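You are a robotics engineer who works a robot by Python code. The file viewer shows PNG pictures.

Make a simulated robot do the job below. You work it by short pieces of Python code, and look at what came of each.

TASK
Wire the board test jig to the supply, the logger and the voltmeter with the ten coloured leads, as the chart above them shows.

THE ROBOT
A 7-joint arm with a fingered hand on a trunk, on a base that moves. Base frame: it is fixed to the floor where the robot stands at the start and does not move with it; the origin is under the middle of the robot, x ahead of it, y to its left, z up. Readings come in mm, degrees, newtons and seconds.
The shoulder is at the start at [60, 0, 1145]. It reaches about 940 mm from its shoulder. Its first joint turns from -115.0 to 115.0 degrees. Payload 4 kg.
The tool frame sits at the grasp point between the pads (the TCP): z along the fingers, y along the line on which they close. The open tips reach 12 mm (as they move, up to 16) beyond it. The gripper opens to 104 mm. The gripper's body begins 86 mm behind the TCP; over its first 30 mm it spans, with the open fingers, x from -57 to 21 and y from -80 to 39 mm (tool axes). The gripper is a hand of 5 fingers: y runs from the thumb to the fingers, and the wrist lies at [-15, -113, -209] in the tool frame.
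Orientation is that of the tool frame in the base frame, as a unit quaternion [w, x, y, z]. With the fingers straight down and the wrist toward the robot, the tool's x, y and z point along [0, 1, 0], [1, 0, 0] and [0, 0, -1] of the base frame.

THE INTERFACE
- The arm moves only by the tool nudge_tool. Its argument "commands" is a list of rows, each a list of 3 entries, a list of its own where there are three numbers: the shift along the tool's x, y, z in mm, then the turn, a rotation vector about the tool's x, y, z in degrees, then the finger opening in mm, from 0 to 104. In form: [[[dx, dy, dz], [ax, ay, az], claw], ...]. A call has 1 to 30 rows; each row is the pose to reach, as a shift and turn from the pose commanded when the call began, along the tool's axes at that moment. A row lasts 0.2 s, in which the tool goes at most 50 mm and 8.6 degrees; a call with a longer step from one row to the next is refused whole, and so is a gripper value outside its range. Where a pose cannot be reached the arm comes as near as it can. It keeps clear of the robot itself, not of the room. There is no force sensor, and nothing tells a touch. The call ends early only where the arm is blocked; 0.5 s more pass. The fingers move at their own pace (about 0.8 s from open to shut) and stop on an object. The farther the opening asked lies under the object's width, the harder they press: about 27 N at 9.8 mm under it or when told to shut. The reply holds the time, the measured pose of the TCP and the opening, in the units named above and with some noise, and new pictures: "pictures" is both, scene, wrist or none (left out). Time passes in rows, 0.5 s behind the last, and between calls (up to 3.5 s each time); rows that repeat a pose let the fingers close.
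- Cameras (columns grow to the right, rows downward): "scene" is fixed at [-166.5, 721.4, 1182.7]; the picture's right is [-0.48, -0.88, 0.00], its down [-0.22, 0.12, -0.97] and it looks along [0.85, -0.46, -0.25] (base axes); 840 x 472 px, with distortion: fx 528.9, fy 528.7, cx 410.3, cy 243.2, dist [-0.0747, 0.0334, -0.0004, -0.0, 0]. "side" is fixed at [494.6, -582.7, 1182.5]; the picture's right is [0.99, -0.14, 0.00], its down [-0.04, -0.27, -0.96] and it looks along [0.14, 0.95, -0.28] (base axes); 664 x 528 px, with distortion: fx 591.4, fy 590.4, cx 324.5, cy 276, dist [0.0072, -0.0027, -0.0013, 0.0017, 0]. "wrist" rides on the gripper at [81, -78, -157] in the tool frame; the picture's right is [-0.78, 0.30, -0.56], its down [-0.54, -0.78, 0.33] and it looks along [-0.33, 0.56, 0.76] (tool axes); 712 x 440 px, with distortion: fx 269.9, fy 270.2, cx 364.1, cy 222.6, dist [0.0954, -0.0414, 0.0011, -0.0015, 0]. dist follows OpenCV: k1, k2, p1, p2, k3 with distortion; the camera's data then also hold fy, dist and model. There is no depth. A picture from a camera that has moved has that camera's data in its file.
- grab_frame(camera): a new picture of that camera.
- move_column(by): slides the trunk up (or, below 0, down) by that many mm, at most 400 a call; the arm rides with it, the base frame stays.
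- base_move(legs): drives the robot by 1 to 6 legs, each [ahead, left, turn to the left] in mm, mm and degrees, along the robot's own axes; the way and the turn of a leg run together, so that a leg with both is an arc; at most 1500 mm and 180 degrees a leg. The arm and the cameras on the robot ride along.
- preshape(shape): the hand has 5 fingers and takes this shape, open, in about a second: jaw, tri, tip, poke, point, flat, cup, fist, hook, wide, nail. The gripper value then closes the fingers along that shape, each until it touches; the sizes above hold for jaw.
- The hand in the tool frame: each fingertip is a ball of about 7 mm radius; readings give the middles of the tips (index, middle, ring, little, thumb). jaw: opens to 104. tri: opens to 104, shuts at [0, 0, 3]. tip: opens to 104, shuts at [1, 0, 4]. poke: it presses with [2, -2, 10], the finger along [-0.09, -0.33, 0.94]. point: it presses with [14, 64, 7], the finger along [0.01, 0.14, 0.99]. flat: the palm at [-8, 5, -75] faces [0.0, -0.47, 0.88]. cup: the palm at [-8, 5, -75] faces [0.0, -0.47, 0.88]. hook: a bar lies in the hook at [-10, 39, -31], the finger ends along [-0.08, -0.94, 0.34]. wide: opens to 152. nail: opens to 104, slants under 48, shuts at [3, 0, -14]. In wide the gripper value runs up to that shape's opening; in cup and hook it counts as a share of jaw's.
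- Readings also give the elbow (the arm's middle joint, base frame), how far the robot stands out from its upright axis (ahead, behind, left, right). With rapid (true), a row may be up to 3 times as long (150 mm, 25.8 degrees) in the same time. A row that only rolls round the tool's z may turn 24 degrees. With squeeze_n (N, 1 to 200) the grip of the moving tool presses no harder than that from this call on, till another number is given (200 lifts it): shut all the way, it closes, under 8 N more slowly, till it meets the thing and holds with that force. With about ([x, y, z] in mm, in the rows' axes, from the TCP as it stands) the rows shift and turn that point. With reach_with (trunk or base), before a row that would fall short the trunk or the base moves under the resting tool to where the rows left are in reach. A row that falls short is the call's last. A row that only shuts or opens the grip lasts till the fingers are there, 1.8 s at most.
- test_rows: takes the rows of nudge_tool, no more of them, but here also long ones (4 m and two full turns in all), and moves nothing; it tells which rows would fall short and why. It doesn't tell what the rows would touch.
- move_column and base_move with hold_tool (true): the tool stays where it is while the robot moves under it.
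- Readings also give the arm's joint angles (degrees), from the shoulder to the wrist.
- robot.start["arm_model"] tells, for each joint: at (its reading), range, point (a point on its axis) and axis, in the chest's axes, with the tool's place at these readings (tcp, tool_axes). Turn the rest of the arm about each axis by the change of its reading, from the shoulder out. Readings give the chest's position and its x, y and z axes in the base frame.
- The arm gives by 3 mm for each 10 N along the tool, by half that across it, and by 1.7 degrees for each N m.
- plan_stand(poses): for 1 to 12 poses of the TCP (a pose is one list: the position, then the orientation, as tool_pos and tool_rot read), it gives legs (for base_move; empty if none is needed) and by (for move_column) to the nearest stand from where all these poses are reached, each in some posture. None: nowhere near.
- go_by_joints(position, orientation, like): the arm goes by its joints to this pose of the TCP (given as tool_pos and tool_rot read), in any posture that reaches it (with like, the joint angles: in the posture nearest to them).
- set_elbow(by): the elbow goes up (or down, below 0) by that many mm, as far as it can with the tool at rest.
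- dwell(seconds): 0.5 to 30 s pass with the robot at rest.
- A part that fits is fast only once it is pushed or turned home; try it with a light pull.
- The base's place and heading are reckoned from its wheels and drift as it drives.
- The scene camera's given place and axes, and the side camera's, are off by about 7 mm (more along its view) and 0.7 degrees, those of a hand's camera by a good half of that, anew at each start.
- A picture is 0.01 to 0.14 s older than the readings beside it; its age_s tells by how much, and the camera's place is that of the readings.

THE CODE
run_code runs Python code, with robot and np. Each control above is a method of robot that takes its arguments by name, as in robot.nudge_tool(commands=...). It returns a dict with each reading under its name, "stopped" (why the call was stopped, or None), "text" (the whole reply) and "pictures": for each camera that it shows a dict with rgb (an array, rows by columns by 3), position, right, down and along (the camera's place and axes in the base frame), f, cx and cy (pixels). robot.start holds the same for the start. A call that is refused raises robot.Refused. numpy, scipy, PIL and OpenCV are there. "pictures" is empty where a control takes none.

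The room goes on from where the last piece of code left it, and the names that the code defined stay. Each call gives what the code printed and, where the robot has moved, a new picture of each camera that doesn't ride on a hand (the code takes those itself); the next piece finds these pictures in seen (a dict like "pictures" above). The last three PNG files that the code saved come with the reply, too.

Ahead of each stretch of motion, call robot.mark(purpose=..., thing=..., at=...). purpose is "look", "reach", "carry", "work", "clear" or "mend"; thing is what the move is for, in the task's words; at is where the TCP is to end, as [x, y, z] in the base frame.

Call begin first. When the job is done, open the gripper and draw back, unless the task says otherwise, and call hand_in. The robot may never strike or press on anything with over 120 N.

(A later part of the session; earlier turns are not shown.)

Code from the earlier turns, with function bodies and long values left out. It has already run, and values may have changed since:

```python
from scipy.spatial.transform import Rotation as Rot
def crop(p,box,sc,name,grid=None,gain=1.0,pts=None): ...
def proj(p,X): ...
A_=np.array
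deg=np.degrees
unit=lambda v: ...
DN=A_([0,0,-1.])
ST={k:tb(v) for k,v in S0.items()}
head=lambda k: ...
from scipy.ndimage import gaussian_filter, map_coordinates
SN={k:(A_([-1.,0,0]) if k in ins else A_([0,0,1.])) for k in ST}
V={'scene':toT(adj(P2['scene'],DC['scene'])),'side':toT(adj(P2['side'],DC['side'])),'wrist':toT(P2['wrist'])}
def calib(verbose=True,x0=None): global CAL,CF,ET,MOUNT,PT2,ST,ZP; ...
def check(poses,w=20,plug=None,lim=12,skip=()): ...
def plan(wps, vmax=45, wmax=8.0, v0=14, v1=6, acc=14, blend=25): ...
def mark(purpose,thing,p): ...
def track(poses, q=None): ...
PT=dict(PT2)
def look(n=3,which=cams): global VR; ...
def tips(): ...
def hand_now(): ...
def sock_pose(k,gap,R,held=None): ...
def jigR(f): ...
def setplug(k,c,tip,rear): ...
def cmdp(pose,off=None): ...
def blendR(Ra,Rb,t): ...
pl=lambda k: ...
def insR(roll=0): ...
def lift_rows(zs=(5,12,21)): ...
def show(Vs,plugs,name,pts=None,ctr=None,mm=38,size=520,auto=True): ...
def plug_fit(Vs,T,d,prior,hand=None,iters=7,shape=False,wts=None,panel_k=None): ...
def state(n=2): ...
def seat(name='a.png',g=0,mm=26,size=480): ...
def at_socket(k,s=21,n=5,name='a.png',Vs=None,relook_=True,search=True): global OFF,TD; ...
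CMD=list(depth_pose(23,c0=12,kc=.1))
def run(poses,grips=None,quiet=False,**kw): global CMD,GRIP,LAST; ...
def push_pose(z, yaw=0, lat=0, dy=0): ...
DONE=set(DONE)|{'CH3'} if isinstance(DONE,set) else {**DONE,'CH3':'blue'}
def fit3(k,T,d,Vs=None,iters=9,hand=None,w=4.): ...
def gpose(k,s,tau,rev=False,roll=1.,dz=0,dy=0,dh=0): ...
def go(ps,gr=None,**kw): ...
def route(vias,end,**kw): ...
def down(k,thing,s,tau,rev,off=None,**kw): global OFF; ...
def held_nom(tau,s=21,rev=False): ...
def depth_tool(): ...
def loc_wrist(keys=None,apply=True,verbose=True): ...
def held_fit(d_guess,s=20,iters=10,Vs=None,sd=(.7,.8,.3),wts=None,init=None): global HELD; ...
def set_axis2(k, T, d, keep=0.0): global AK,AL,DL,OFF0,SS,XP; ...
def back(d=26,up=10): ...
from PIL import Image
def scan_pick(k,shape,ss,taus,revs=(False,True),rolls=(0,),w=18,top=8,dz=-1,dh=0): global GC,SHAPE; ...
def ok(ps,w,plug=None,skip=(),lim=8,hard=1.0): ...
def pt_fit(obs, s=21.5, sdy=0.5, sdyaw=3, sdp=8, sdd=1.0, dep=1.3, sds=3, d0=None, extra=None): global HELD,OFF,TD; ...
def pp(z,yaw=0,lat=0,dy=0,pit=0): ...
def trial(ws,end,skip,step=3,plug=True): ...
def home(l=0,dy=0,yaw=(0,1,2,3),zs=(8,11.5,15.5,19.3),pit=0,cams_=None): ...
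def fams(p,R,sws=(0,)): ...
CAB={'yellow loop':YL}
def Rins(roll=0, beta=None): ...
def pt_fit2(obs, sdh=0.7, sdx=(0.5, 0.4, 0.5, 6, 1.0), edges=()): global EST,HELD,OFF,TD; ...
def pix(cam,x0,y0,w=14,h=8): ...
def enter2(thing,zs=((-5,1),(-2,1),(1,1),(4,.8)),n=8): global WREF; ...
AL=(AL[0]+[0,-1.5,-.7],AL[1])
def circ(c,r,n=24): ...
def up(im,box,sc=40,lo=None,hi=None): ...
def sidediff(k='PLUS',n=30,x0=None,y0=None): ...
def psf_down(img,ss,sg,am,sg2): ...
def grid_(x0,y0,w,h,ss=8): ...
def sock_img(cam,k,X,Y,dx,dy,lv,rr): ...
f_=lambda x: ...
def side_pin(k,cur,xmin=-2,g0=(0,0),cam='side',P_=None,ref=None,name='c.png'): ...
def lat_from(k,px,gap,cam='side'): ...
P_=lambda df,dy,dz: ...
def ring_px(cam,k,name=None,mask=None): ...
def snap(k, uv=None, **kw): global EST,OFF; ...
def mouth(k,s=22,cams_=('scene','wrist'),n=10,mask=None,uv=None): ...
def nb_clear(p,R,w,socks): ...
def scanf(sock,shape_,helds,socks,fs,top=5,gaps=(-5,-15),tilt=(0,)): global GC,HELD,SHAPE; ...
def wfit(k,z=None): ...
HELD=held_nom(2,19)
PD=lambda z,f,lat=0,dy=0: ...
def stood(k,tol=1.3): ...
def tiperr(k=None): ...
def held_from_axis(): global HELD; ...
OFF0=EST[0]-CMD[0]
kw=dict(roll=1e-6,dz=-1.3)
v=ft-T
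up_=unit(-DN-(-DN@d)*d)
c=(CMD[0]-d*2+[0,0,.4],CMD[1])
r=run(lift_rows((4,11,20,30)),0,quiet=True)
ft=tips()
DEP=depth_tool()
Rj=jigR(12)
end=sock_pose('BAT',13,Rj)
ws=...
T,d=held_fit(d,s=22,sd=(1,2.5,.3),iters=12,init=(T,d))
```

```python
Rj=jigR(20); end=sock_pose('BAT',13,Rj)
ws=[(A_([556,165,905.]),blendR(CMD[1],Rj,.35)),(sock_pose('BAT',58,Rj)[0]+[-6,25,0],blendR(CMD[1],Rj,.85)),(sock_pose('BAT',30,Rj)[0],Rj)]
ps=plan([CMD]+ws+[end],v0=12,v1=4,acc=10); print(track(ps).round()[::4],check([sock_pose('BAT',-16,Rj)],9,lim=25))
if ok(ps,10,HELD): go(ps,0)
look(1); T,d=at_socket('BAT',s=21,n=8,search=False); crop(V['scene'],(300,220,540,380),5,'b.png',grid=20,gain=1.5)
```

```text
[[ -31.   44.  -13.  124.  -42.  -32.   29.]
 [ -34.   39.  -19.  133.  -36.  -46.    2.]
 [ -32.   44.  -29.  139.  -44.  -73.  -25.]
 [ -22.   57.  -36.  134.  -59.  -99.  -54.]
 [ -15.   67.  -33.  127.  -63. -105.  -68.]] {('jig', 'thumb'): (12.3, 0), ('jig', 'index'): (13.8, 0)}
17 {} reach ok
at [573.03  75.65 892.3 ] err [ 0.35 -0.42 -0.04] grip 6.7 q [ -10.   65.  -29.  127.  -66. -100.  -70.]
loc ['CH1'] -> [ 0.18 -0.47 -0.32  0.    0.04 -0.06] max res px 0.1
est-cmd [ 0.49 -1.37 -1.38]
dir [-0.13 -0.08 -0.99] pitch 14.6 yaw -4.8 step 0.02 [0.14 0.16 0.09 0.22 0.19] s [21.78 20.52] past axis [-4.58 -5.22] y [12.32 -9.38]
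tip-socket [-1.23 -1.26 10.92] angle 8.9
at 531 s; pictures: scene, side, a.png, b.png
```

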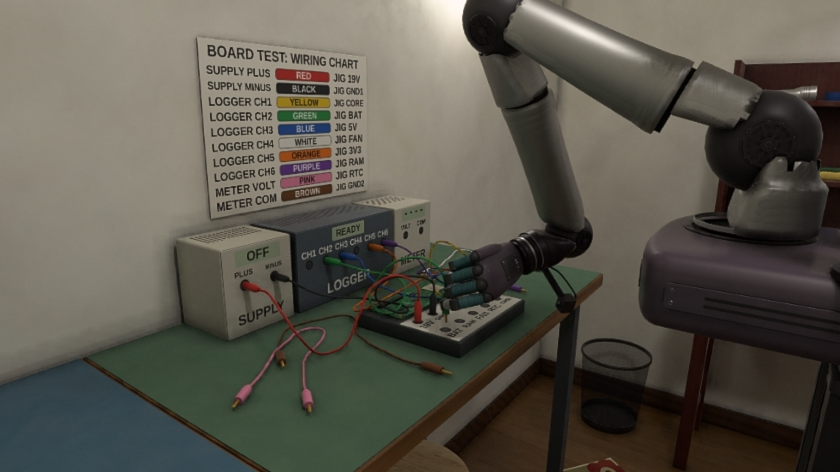

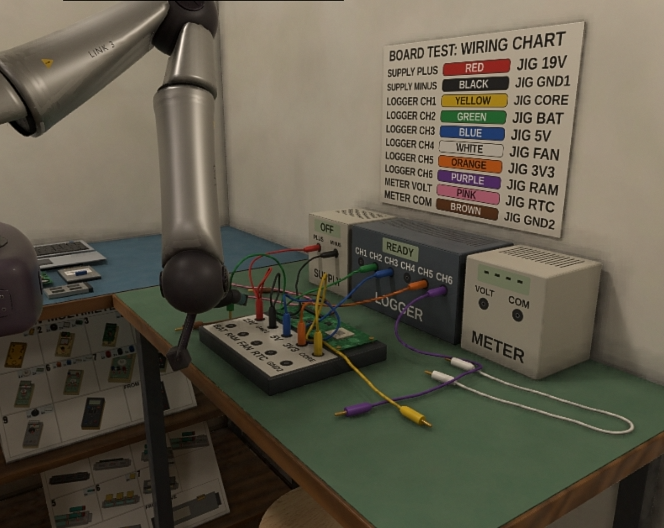

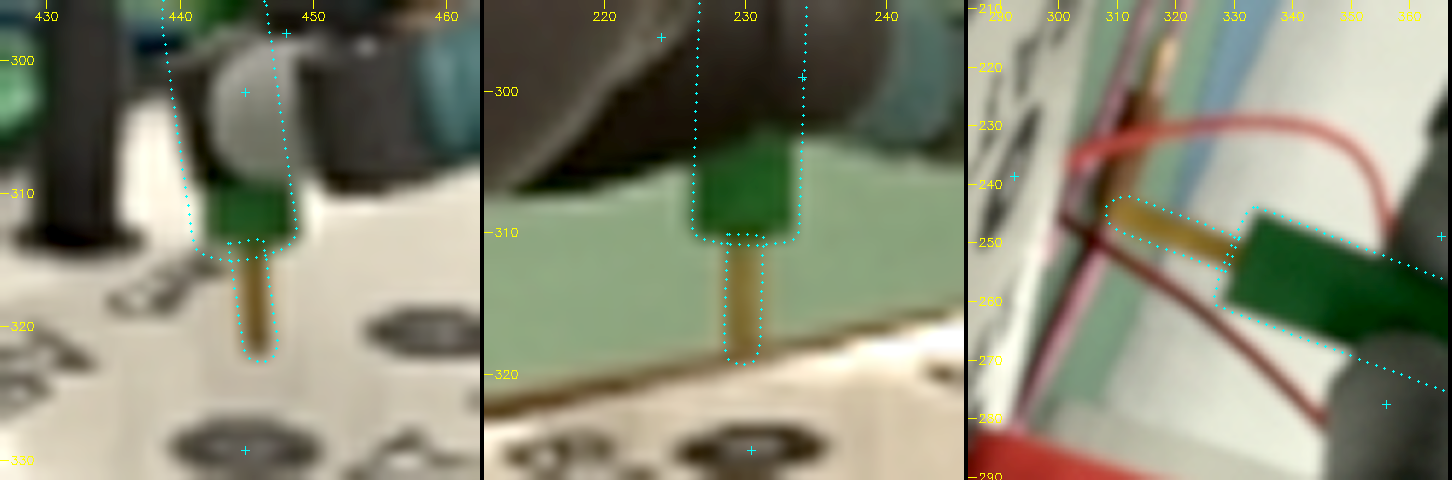

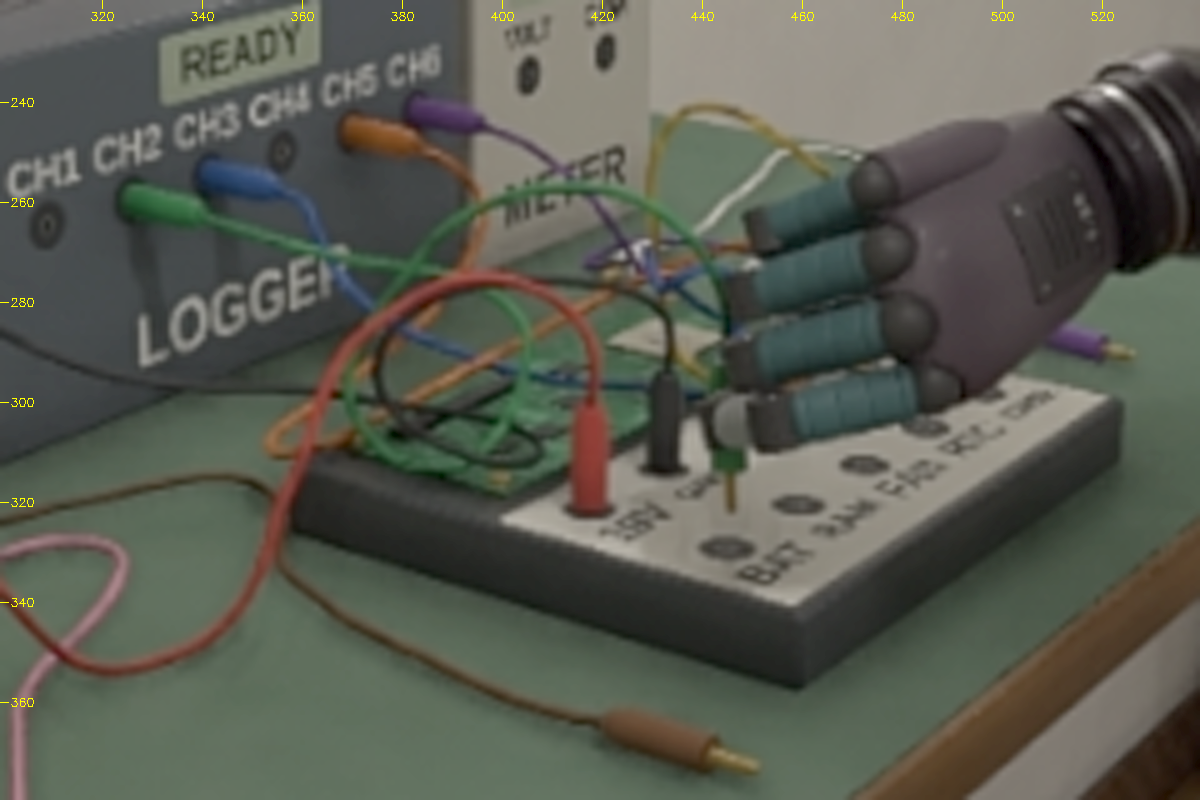

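```python
print(tips()-ST['BAT'])
T,d=pt_fit([('wrist',2,(311,245.3),.5),('wrist',15,(331,253),.6),('scene',2,(445.7,321.3),.25),('scene',14,(445.3,314.5),.3),('side',2,(229.8,318.1),.25),('side',14,(230.0,311.3),.3)],s=21,sdyaw=6,sdp=10,dep=1,sdd=1,sdy=1)
print(T-ST['BAT'],d,deg(np.arccos(-d[2]))); show(V,[(T,d)],'a.png',tips(),mm=32,size=480,ctr=T-d*20)
```

```text
[[ -4.12   8.81  47.69]
 [  3.16 -11.64  47.15]]
x [ 1.64  0.01 21.83  6.02 -1.48] sd [0.76 0.72 0.19 1.47 1.41] res [ 0.21 -0.18 -2.06 -1.02 -0.03  0.48  0.91 -1.55  0.58 -0.27 -0.17 -1.43] tip sd [0.29 0.36 0.17]
[-0.63 -0.79 10.91] [-0.05  0.01 -1.  ] 3.060665503010277
at 531 s; pictures: a.png
```

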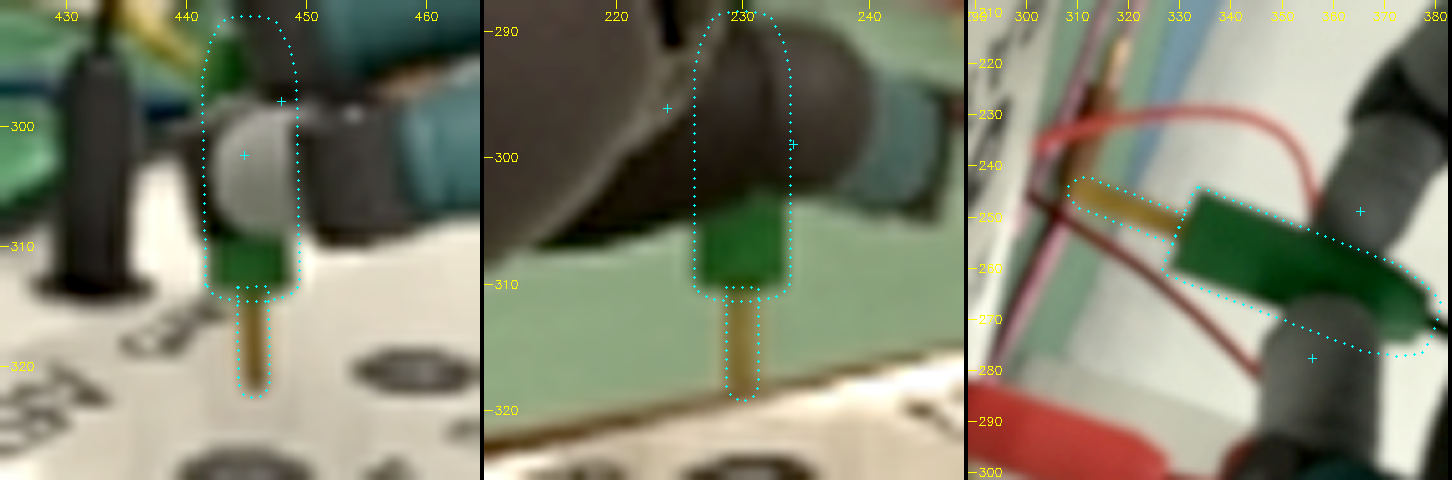

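```python
def jig_tip(k,gap,hs=(3,8),cams_=('scene','side'),n=16):
    # sideways offset of the pin from the socket's axis, at gap+hs above the panel
    look(n); loc_wrist(verbose=False); A=[];b=[]
    for c in cams_:
        im=V[c]['rgb'].astype(float); ch=im[...,0]-im[...,2]; es=[]
        for hgt in np.linspace(gap+hs[0],gap+hs[1],4):
            X=ST[k]+SN[k]*hgt; uv=proj(V[c],X)[0]; xs=uv[0]+np.arange(-4,4.01,.25); pr=map_coordinates(ch,[np.full_like(xs,uv[1]),xs],order=1); pr=np.clip(pr-np.linspace(pr[:2].mean(),pr[-2:].mean(),len(xs)),0,None); pr=np.clip(pr-.3*pr.max(),0,None); es.append((pr@xs)/pr.sum()-uv[0])
        J=[(proj(V[c],X+e)[0]-uv)[0] for e in np.eye(3)[:2]]; A.append(J); b.append(np.mean(es)); print(c,np.round(es,2))
    e=np.r_[np.linalg.lstsq(A_(A),A_(b),rcond=None)[0],0]; nn=SN[k]; zt=AL[1][:,2]; l=unit(zt-(zt@nn)*nn); y=unit(AL[1][:,1]-(AL[1][:,1]@nn)*nn)
    print('pin offset',e[:2],'lat %.2f dy %.2f'%(e@l,e@y)); seat(g=15+gap); return e@l,e@y
set_axis2('BAT',T,d); mark('work','green lead plug into BAT',push_pose(15)[0])
ps=[pp(-7),pp(-4.3),pp(-2.5)]
if ok(ps,9): run(ps,0)
jig_tip('BAT',2.5); print(EST[0]-CMD[0]-OFF0)
```

```text
s 22.1 turn [-0.46 -3.03  0.  ] DL [ 0. -0. -0.] {}
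3 {} reach ok
at [572.88  76.72 885.3 ] err [ 1.47 -0.43  0.81] grip 6.7 q [ -7.  66. -25. 127. -66. -99. -76.]
loc: none
scene [-0.14 -0.34 -0.13 -0.25]
side [-0.4  -0.34 -0.35 -0.34]
pin offset [-0.18  0.91] lat 0.15 dy 0.92
[0.73 0.56 2.64]
at 532 s; pictures: scene, side, a.png
```

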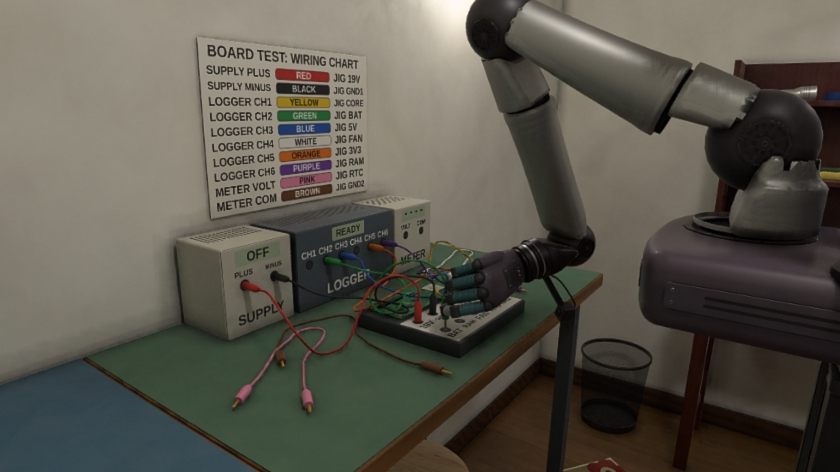

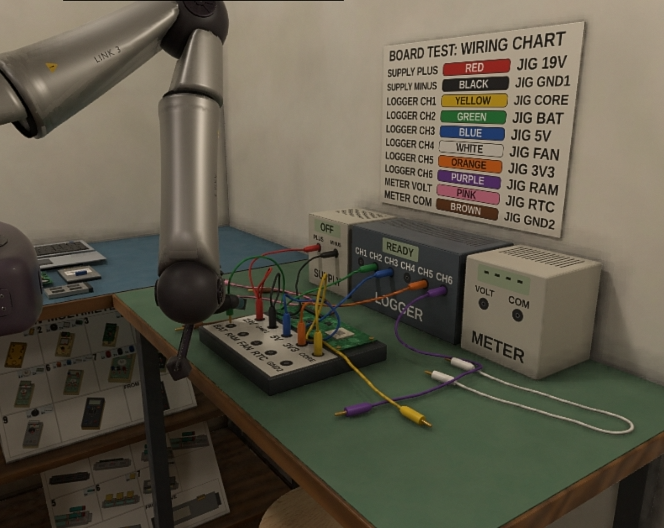

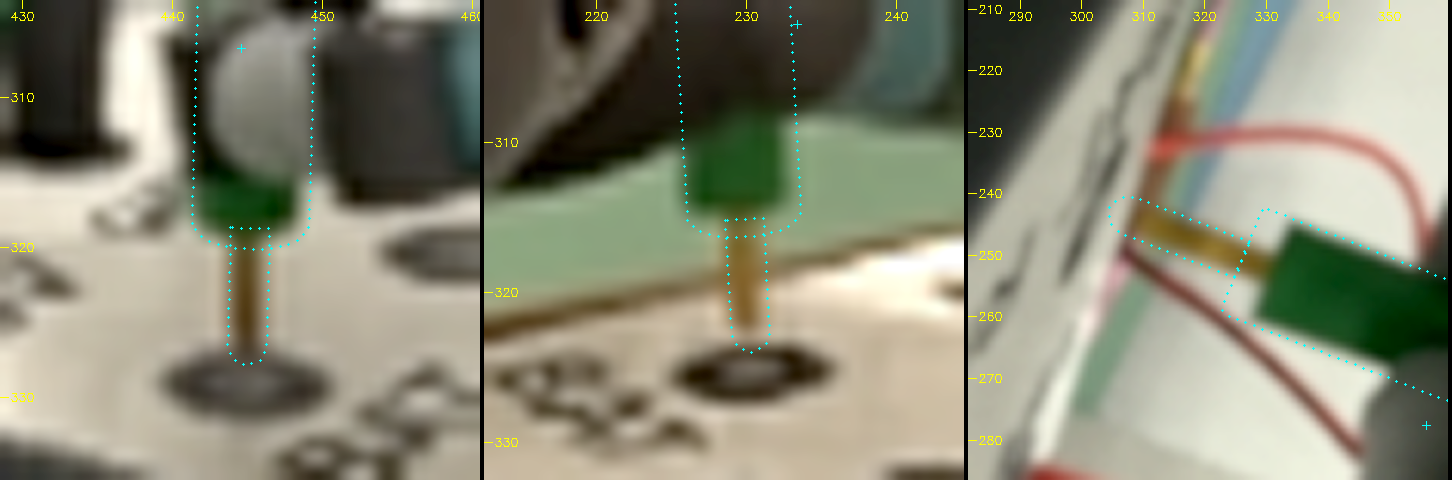

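```python
OFF0=EST[0]-CMD[0]; L,DY=-.1,-.85
run([pp(-.5,0,L,DY),pp(2,0,L,DY),pp(4.5,0,L,DY),pp(7,0,L,DY)],0); state(6); seat(g=9.8)
```

```text
at [571.56  74.69 876.7 ] err [-0.05 -1.63  1.71] grip 6.7 q [  -6.   68.  -24.  126.  -66. -100.  -77.]
loc: none
  give -0.4 (lat -1.5, y 0.1) tips over panel [31.63 31.7 ] past axis [-2.4  -2.74] y [ 11.46 -10.23]
at 533 s; pictures: scene, side, a.png
```

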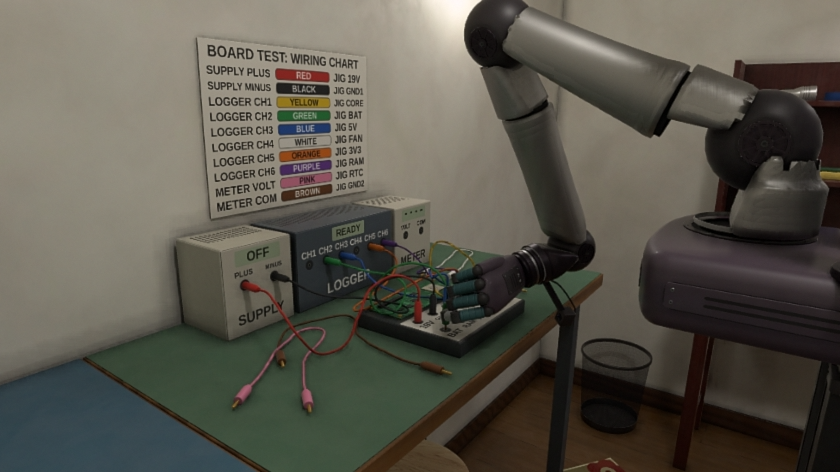

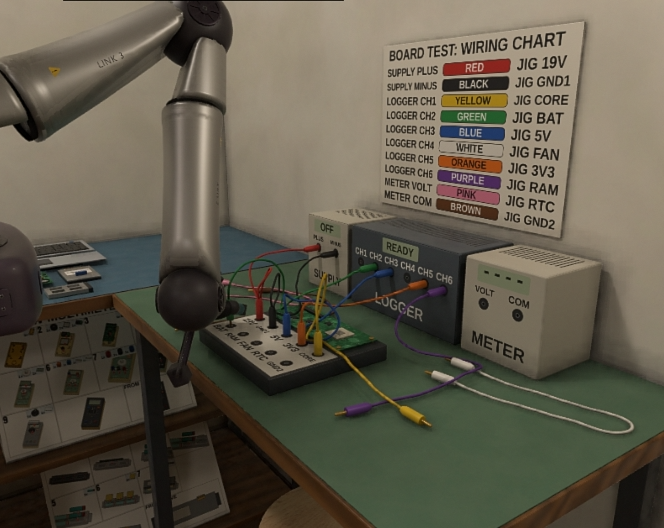

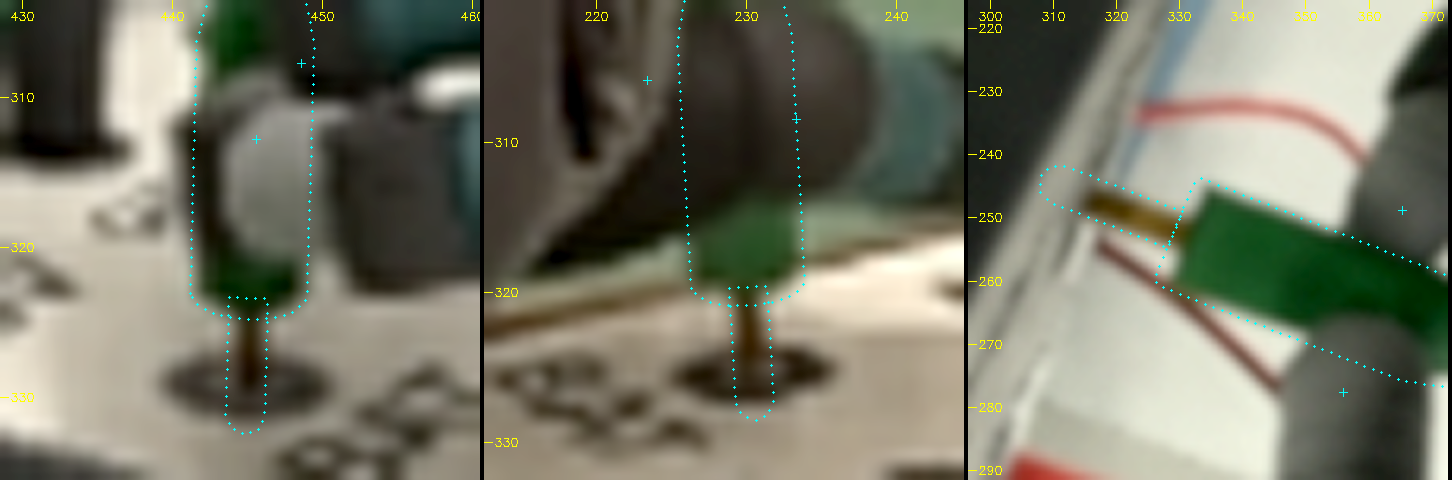

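```python
L=.5; print(check([pp(18,2,L,DY)],9,lim=20))
home(L,DY,yaw=(0,.7,1.4,2),zs=(10,13.5,17.5,21.3)); Image.open('a.png').save('b.png')
```

```text
{('jig', 'thumb'): (11.6, 0), ('jig', 'index'): (13.9, 0)}
at [570.69  77.46 864.5 ] err [-1.46  0.85  3.81] grip 6.1 q [ -2.  69. -20. 124. -67. -98. -78.]
  give 1.7 (lat -1.7, y 0.5) tips over panel [19.74 20.56] past axis [-1.96 -3.29] y [11.58 -8.67]
at 534 s; pictures: scene, side, a.png, b.png
```

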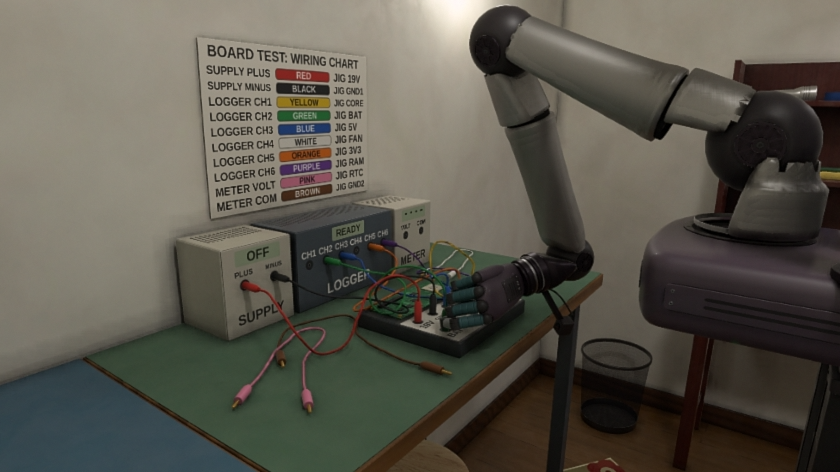

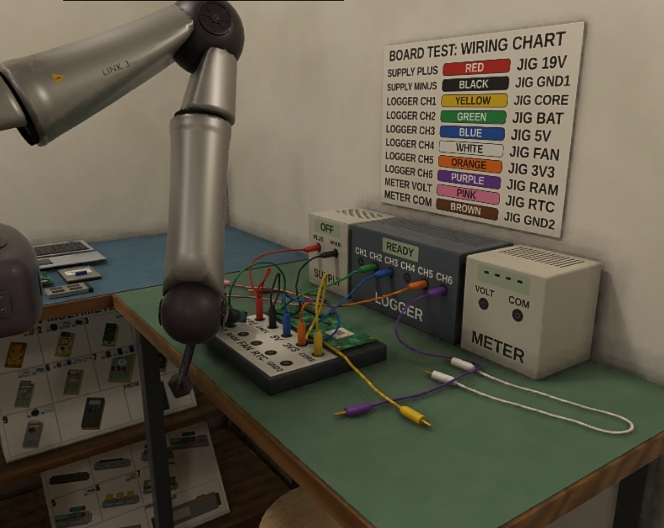

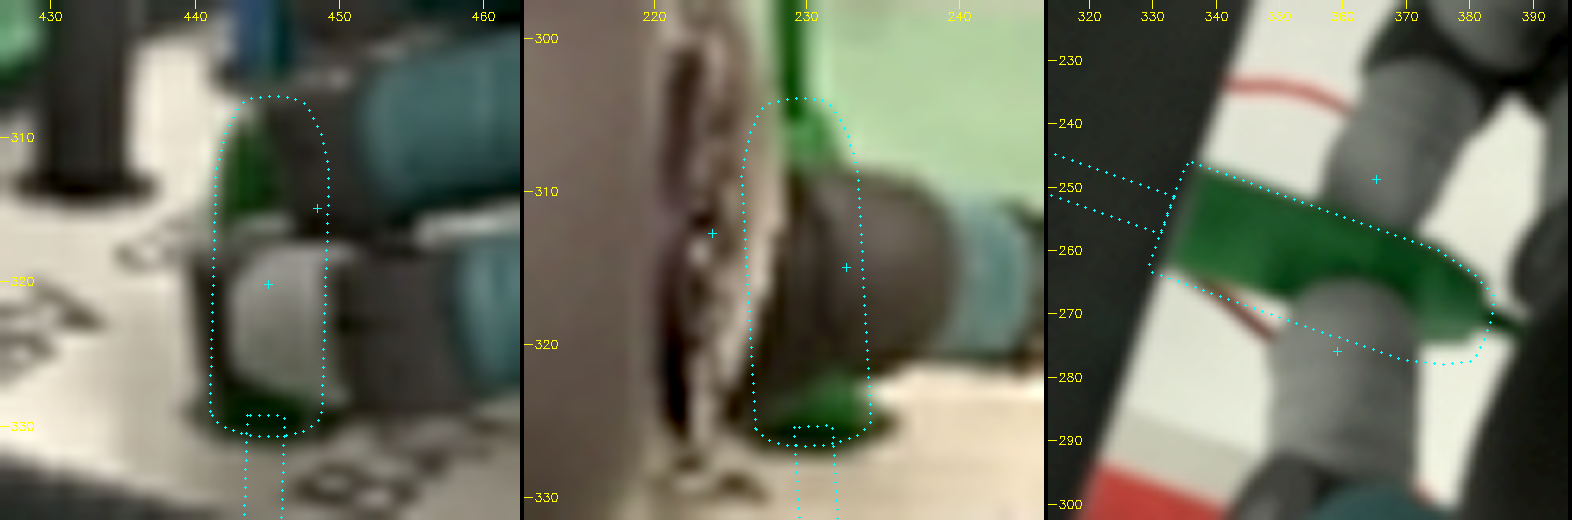

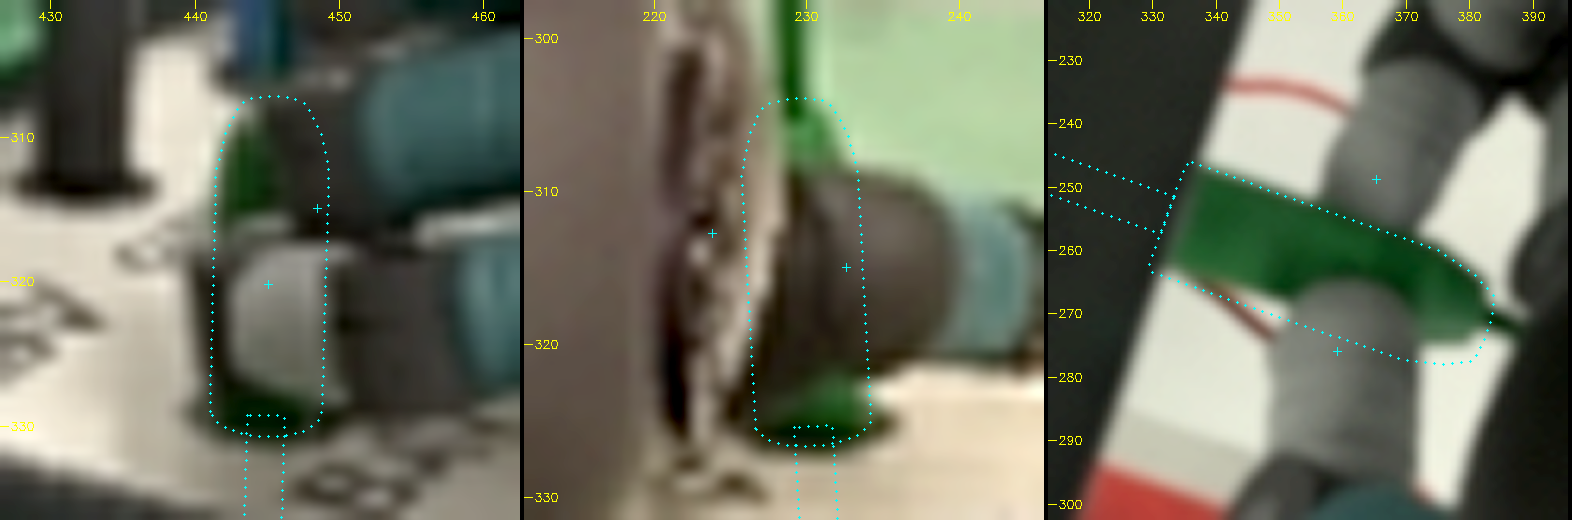

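```python
import inspect
mark('work','green lead in BAT',pp(15.6,.7,L,DY)[0])
run([pp(17.8,1,L,DY),pp(15.6,.7,L,DY)],0); state(8); seat()
```

```text
at [571.55  75.81 865.6 ] err [-0.62 -0.75 -0.79] grip 5.7 q [ -2.  68. -21. 124. -67. -97. -78.]
  give -2.9 (lat -1.4, y -0.0) tips over panel [20.41 21.37] past axis [-1.03 -2.74] y [10.17 -9.15]
at 535 s; pictures: scene, side, a.png
```

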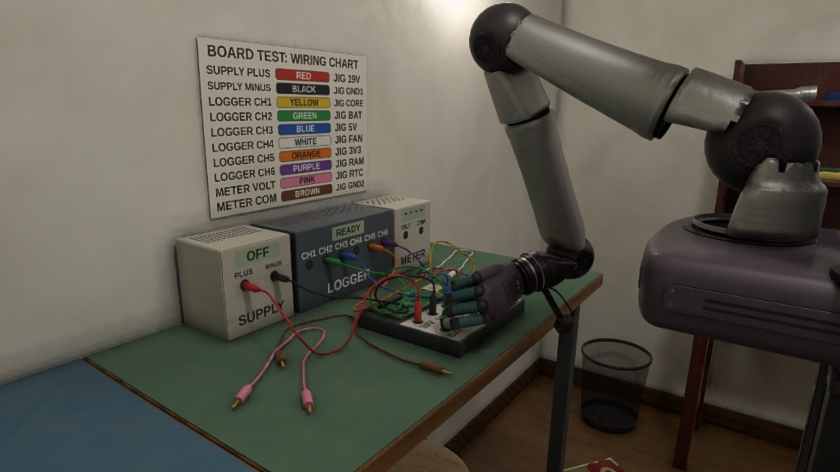

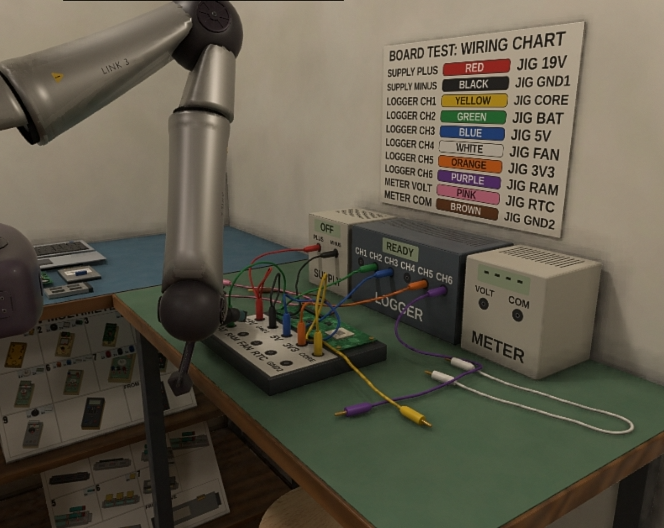

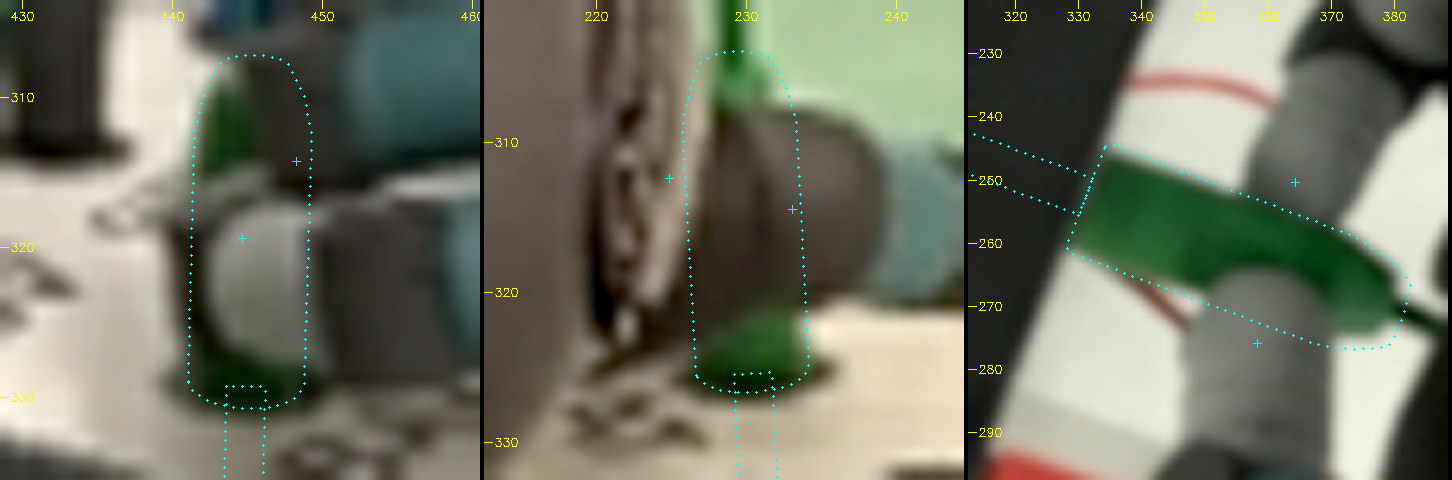

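```python
DONE['BAT']='green'
look(8); loc_wrist(verbose=False)
crop(np.clip(V['side']['rgb'],0,255).astype('uint8'),(290,260,500,440),6,'b.png',grid=10,gain=1.3)
for k in ('yellow1','purple1'):
    print(k,PT[k],head(k)); T0,d0=pl(k)
    T,d,inf=plug_fit({'side':V['side']},T0,d0,lambda T,d:np.r_[(T-T0)[:2]/6,(T[2]-ZP)/.02,d[2]/.001,(d-d0)[:2]/.2],None,iters=10); PT[k]=(T,T-50*d); print(' ->',T,head(k))
show({'side':V['side']},[pl('yellow1'),pl('purple1')],'a.png',mm=90,size=800)
scan_pick('yellow1','nail',(22,),(20,),top=4)
scanf('CH1','nail',[(20,22),(20,22,True)],['CH2','MINUS'],range(-60,61,5),top=5)
```

```text
yellow1 (array([ 627.87, -328.29,  826.39]), array([ 659.67, -289.72,  827.52])) -129.50542305686625
 -> [ 648.49 -304.13  826.61] -89.65454479964578
purple1 (array([ 553.29, -225.6 ,  826.46]), array([ 602.59, -233.94,  826.4 ])) 170.39638450870825
 -> [ 553.16 -225.67  826.61] 170.0914868204026
nail s 22 rev False tau 20 roll 0 clear 6.3 margin 26 [ 27.  77.  20.  56. 135. -88.   8.] [(('table', 'ring'), (6.3, 0)), (('table', 'mid'), (7.7, 0)), (('purple1', 'ring'), (10.0, 0))]
nail s 22 rev True tau 20 roll 0 clear 6.3 margin 40 [  45.   63.    0.   86.   73.   40. -101.] [(('table', 'ring'), (6.3, 0)), (('table', 'mid'), (7.7, 0)), (('table', 'lit'), (10.2, 0))]
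nail (20, 22) f -30 score 12.1 margin 37 [-47.  86. -48.  52. -19.  70. 133.] [('MINUS', (12.1, 'thumb')), ('MINUScord', (12.5, 'thumb')), ('CH2', (12.7, 'index')), ('instr', (14.6, 'index'))]
nail (20, 22) f -25 score 10.4 margin 38 [-31.  75. -10.  55. 124. -77. -33.] [('CH2', (10.4, 'index')), ('MINUS', (14.1, 'thumb')), ('instr', (14.6, 'index')), ('MINUScord', (14.7, 'thumb'))]
nail (20, 22) f -20 score 8.3 margin 39 [-25.  72.  -0.  57. 118. -76. -30.] [('CH2', (8.3, 'index')), ('CH2cord', (12.7, 'index')), ('instr', (14.6, 'index')), ('MINUS', (17.0, 'thumb'))]
nail (20, 22) f -35 score 7.8 margin 36 [-46.  88. -48.  49. -23.  74. 133.] [('instr', (7.8, 'cam')), ('MINUS', (10.1, 'thumb')), ('MINUScord', (10.3, 'thumb')), ('red', (14.2, 'wrist'))]
nail (20, 22) f -15 score 6.2 margin 40 [-24.  69.   0.  60. 121. -72. -30.] [('CH2', (6.2, 'index')), ('CH2cord', (10.6, 'mid')), ('instr', (14.6, 'index')), ('MINUS', (20.5, 'thumb'))]
at 535 s; pictures: b.png, a.png
```

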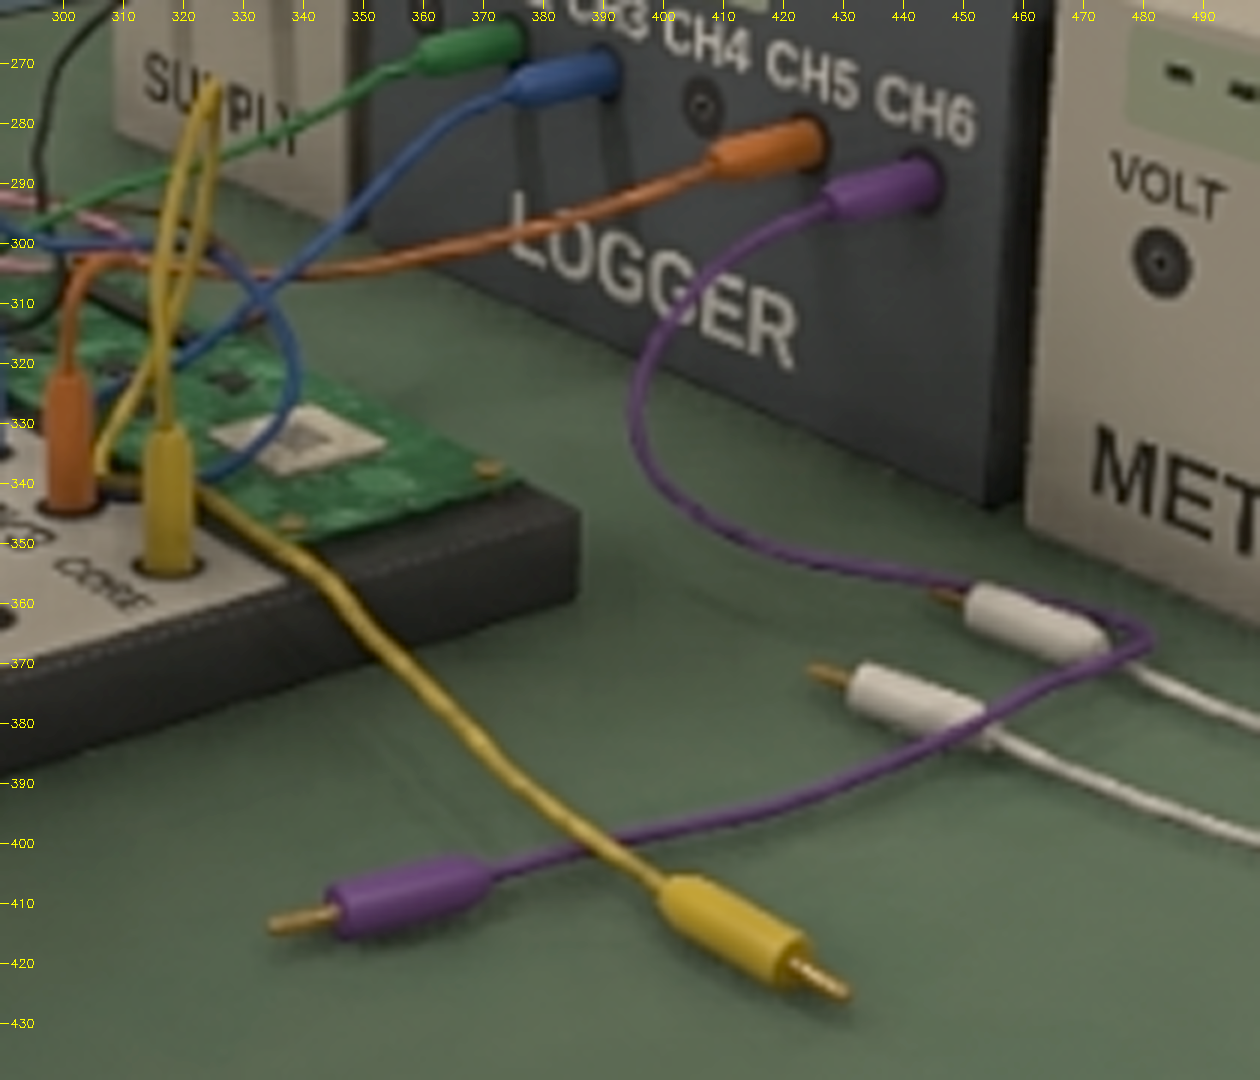

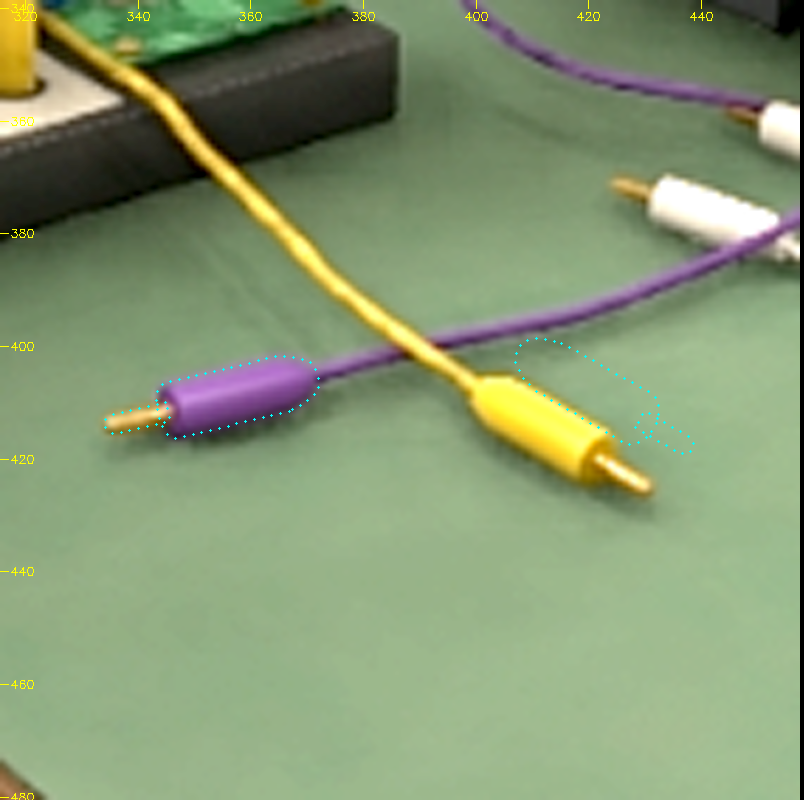

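```python
setplug('yellow1','side',(431.2,425.2),(400.3,407.6))
def sfit(k,c='side',w=3):
    T0,d0=pl(k); T,d,inf=plug_fit({c:V[c]},T0,d0,lambda T,d:np.r_[(T-T0)[:2]/w,(T[2]-ZP)/.02,d[2]/.001,(d-d0)[:2]/.1],None,iters=10); PT[k]=(T,T-50*d); print(k,'->',T,head(k))
sfit('yellow1')
show({'side':V['side']},[pl('yellow1')],'a.png',mm=50,size=600)
scan_pick('yellow1','nail',(22,),(20,),top=4)
gp=gpose('yellow1',22,20,False,roll=1e-6,dz=-1.1); fams(*gp,sws=(-20,0,20))
HELD0=HELD; HELD=held_nom(20,22); print('CH1'); fams(*sock_pose('CH1',0,insR(-25)),sws=(-20,0,20)); HELD=HELD0
print(CAB)
```

```text
yellow1 [ 630.45 -310.11  826.61] len 51.5 head -88.1
yellow1 -> [ 629.76 -310.76  826.61] -89.43649249411371
nail s 22 rev True tau 20 roll 0 clear 6.3 margin 40 [  47.   62.   -0.   88.   73.   41. -103.] [(('table', 'ring'), (6.3, 0)), (('table', 'mid'), (7.7, 0)), (('table', 'lit'), (10.2, 0))]
nail s 22 rev False tau 20 roll 0 clear -3.3 margin 28 [ 29.  75.  20.  61. 134. -86.   9.] [(('purple1', 'ring'), (-3.3, 0)), (('table', 'ring'), (6.3, 0)), (('table', 'mid'), (7.7, 0))]
  sw -20 [  7.  74. -20.  62.  -8.  76. 171.]
  sw -20 [  7.  74. -20.  62. 172. -76.  -9.]
  sw 0 [  18.   73.    0.   62.  -27.   79. -179.]
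  sw 0 [ 18.  73.   0.  62. 153. -79.   1.]
  sw 20 [  28.   74.   20.   62.  -46.   86. -170.]
  sw 20 [ 28.  74.  20.  62. 134. -86.  10.]
CH1
  sw -20 [-38.  74. -20.  60. -46.  72. 146.]
  sw -20 [-38.  74. -20.  60. 134. -72. -34.]
  sw 0 [-28.  72.  -0.  60. -65.  80. 152.]
  sw 0 [-28.  72.  -0.  60. 115. -80. -28.]
  sw 20 [-17.  74.  20.  60. -83.  89. 155.]
  sw 20 [-17.  74.  20.  60.  97. -89. -25.]
{'yellow loop': array([[ 610.15, -104.36,  902.31],
       [ 630.67,  -82.64,  931.28],
       [ 656.58,  -59.04,  946.2 ],
       [ 664.21,  -42.55,  908.46],
       [ 651.58,  -36.3 ,  865.68],
       [ 635.86,  -41.07,  848.52]]), 'red': array([[793., 227., 905.],
       [744., 243., 906.],
       [707., 254., 895.],
       [692., 247., 864.],
       [690., 232., 837.],
       [688., 205., 823.],
       [675., 178., 828.],
       [662., 152., 860.],
       [668., 122., 890.],
       [664.,  98., 905.],
       [648.,  78., 916.],
       [624.,  69., 912.],
       [613.,  68., 895.]])}
at 535 s; pictures: a.png
```

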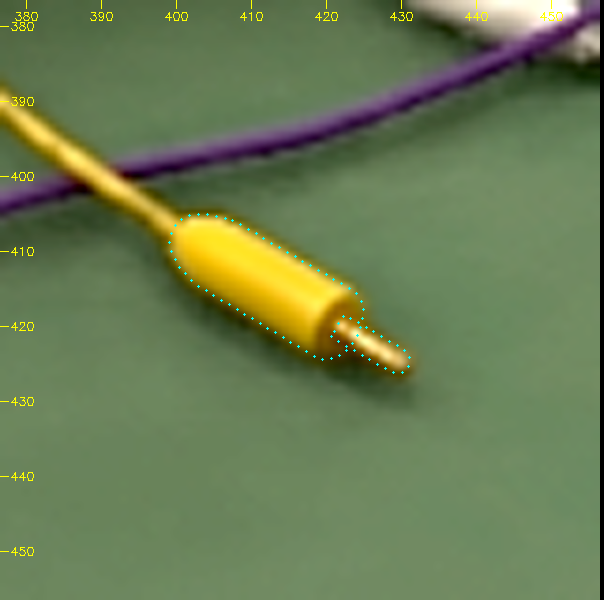

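```python
for tau in (20,15):
  for dh in (0,-6,-12):
    for s in (22,20.5):
        gp=gpose('yellow1',s,tau,False,roll=1e-6,dz=-1.1,dh=dh); ck=check([gp],18,None,12,skip=('yellow1',)); print(tau,dh,s,{k:v[0] for k,v in ck.items() if k[1] not in('thumb','index')})
gp=gpose('yellow1',22,20,False,roll=1e-6,dz=-1.1,dh=-8); hp=cmdp((gp[0]+[0,0,17],gp[1]),A_([.2,-.5,-.5]))
print(CMD[1].round(2), hp[1].round(2), deg(Rot.from_matrix(hp[1]@CMD[1].T).as_rotvec()))
b=back(28,14)
ps=route([(b,0),(b+[-10,-30,70],.1),((560,-150,990),.55),(hp[0]+[0,0,70],1.)],hp,v0=8,acc=10,v1=5)
print(ok(ps[1:],16,skip=('yellow1',))); Q=track(ps); print(Q[::2].round())
```

```text
20 0 22 {('purple1', 'ring'): -3.4, ('table', 'ring'): 6.2, ('table', 'mid'): 7.6, ('purple1', 'lit'): 7.9, ('table', 'lit'): 10.1}
20 0 20.5 {('purple1', 'ring'): -2.5, ('table', 'ring'): 6.2, ('purple1', 'lit'): 7.1, ('table', 'mid'): 7.6, ('table', 'lit'): 10.1}
20 -6 22 {('purple1', 'ring'): -2.7, ('table', 'ring'): 6.2, ('table', 'mid'): 7.6, ('purple1', 'mid'): 9.3, ('table', 'lit'): 10.1}
20 -6 20.5 {('purple1', 'ring'): -2.1, ('table', 'ring'): 6.2, ('table', 'mid'): 7.6, ('table', 'lit'): 10.1, ('purple1', 'mid'): 10.6, ('purple1', 'lit'): 11.7}
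20 -12 22 {('purple1', 'ring'): -0.1, ('purple1', 'mid'): 6.1, ('table', 'ring'): 6.2, ('table', 'mid'): 7.6, ('table', 'lit'): 10.1}
20 -12 20.5 {('purple1', 'ring'): 0.1, ('table', 'ring'): 6.2, ('purple1', 'mid'): 7.4, ('table', 'mid'): 7.6, ('table', 'lit'): 10.1}
15 0 22 {('purple1', 'ring'): -0.6, ('table', 'mid'): 9.0, ('table', 'ring'): 9.2, ('purple1', 'lit'): 10.1}
15 0 20.5 {('purple1', 'ring'): 0.2, ('table', 'mid'): 9.0, ('table', 'ring'): 9.2, ('purple1', 'lit'): 9.4}
15 -6 22 {('purple1', 'ring'): -0.3, ('table', 'mid'): 9.0, ('table', 'ring'): 9.2, ('purple1', 'mid'): 10.6}
15 -6 20.5 {('purple1', 'ring'): 0.3, ('table', 'mid'): 9.0, ('table', 'ring'): 9.2, ('purple1', 'mid'): 11.9}
15 -12 22 {('purple1', 'ring'): 1.7, ('purple1', 'mid'): 7.4, ('table', 'mid'): 9.0, ('table', 'ring'): 9.2}
15 -12 20.5 {('purple1', 'ring'): 2.0, ('purple1', 'mid'): 8.8, ('table', 'mid'): 9.0, ('table', 'ring'): 9.2}
[[-0.34 -0.34  0.87]
 [-0.09  0.94  0.33]
 [-0.94  0.04 -0.35]] [[-0.12 -0.99 -0.04]
 [-0.93  0.13 -0.34]
 [ 0.34  0.   -0.94]] [-74.07  56.97  50.43]
19 {} reach ok
True
[[  -2.   67.  -21.  125.  -68.  -97.  -79.]
 [  -0.   59.  -24.  131.  -75.  -95.  -77.]
 [  -4.   41.  -37.  130.  -95.  -86.  -59.]
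 [  -7.   39.  -46.  118. -112.  -85.  -46.]
 [  -9.   43.  -53.  106. -125.  -88.  -39.]
 [  -9.   49.  -55.   94. -135.  -90.  -35.]
 [  -8.   59.  -55.   82. -142.  -90.  -31.]
 [  -8.   70.  -56.   70. -149.  -90.  -28.]
 [  -7.   81.  -57.   61. -152.  -89.  -25.]
 [  -5.   85.  -56.   59. -151.  -87.  -23.]]
at 535 s; pictures: scene, side
```

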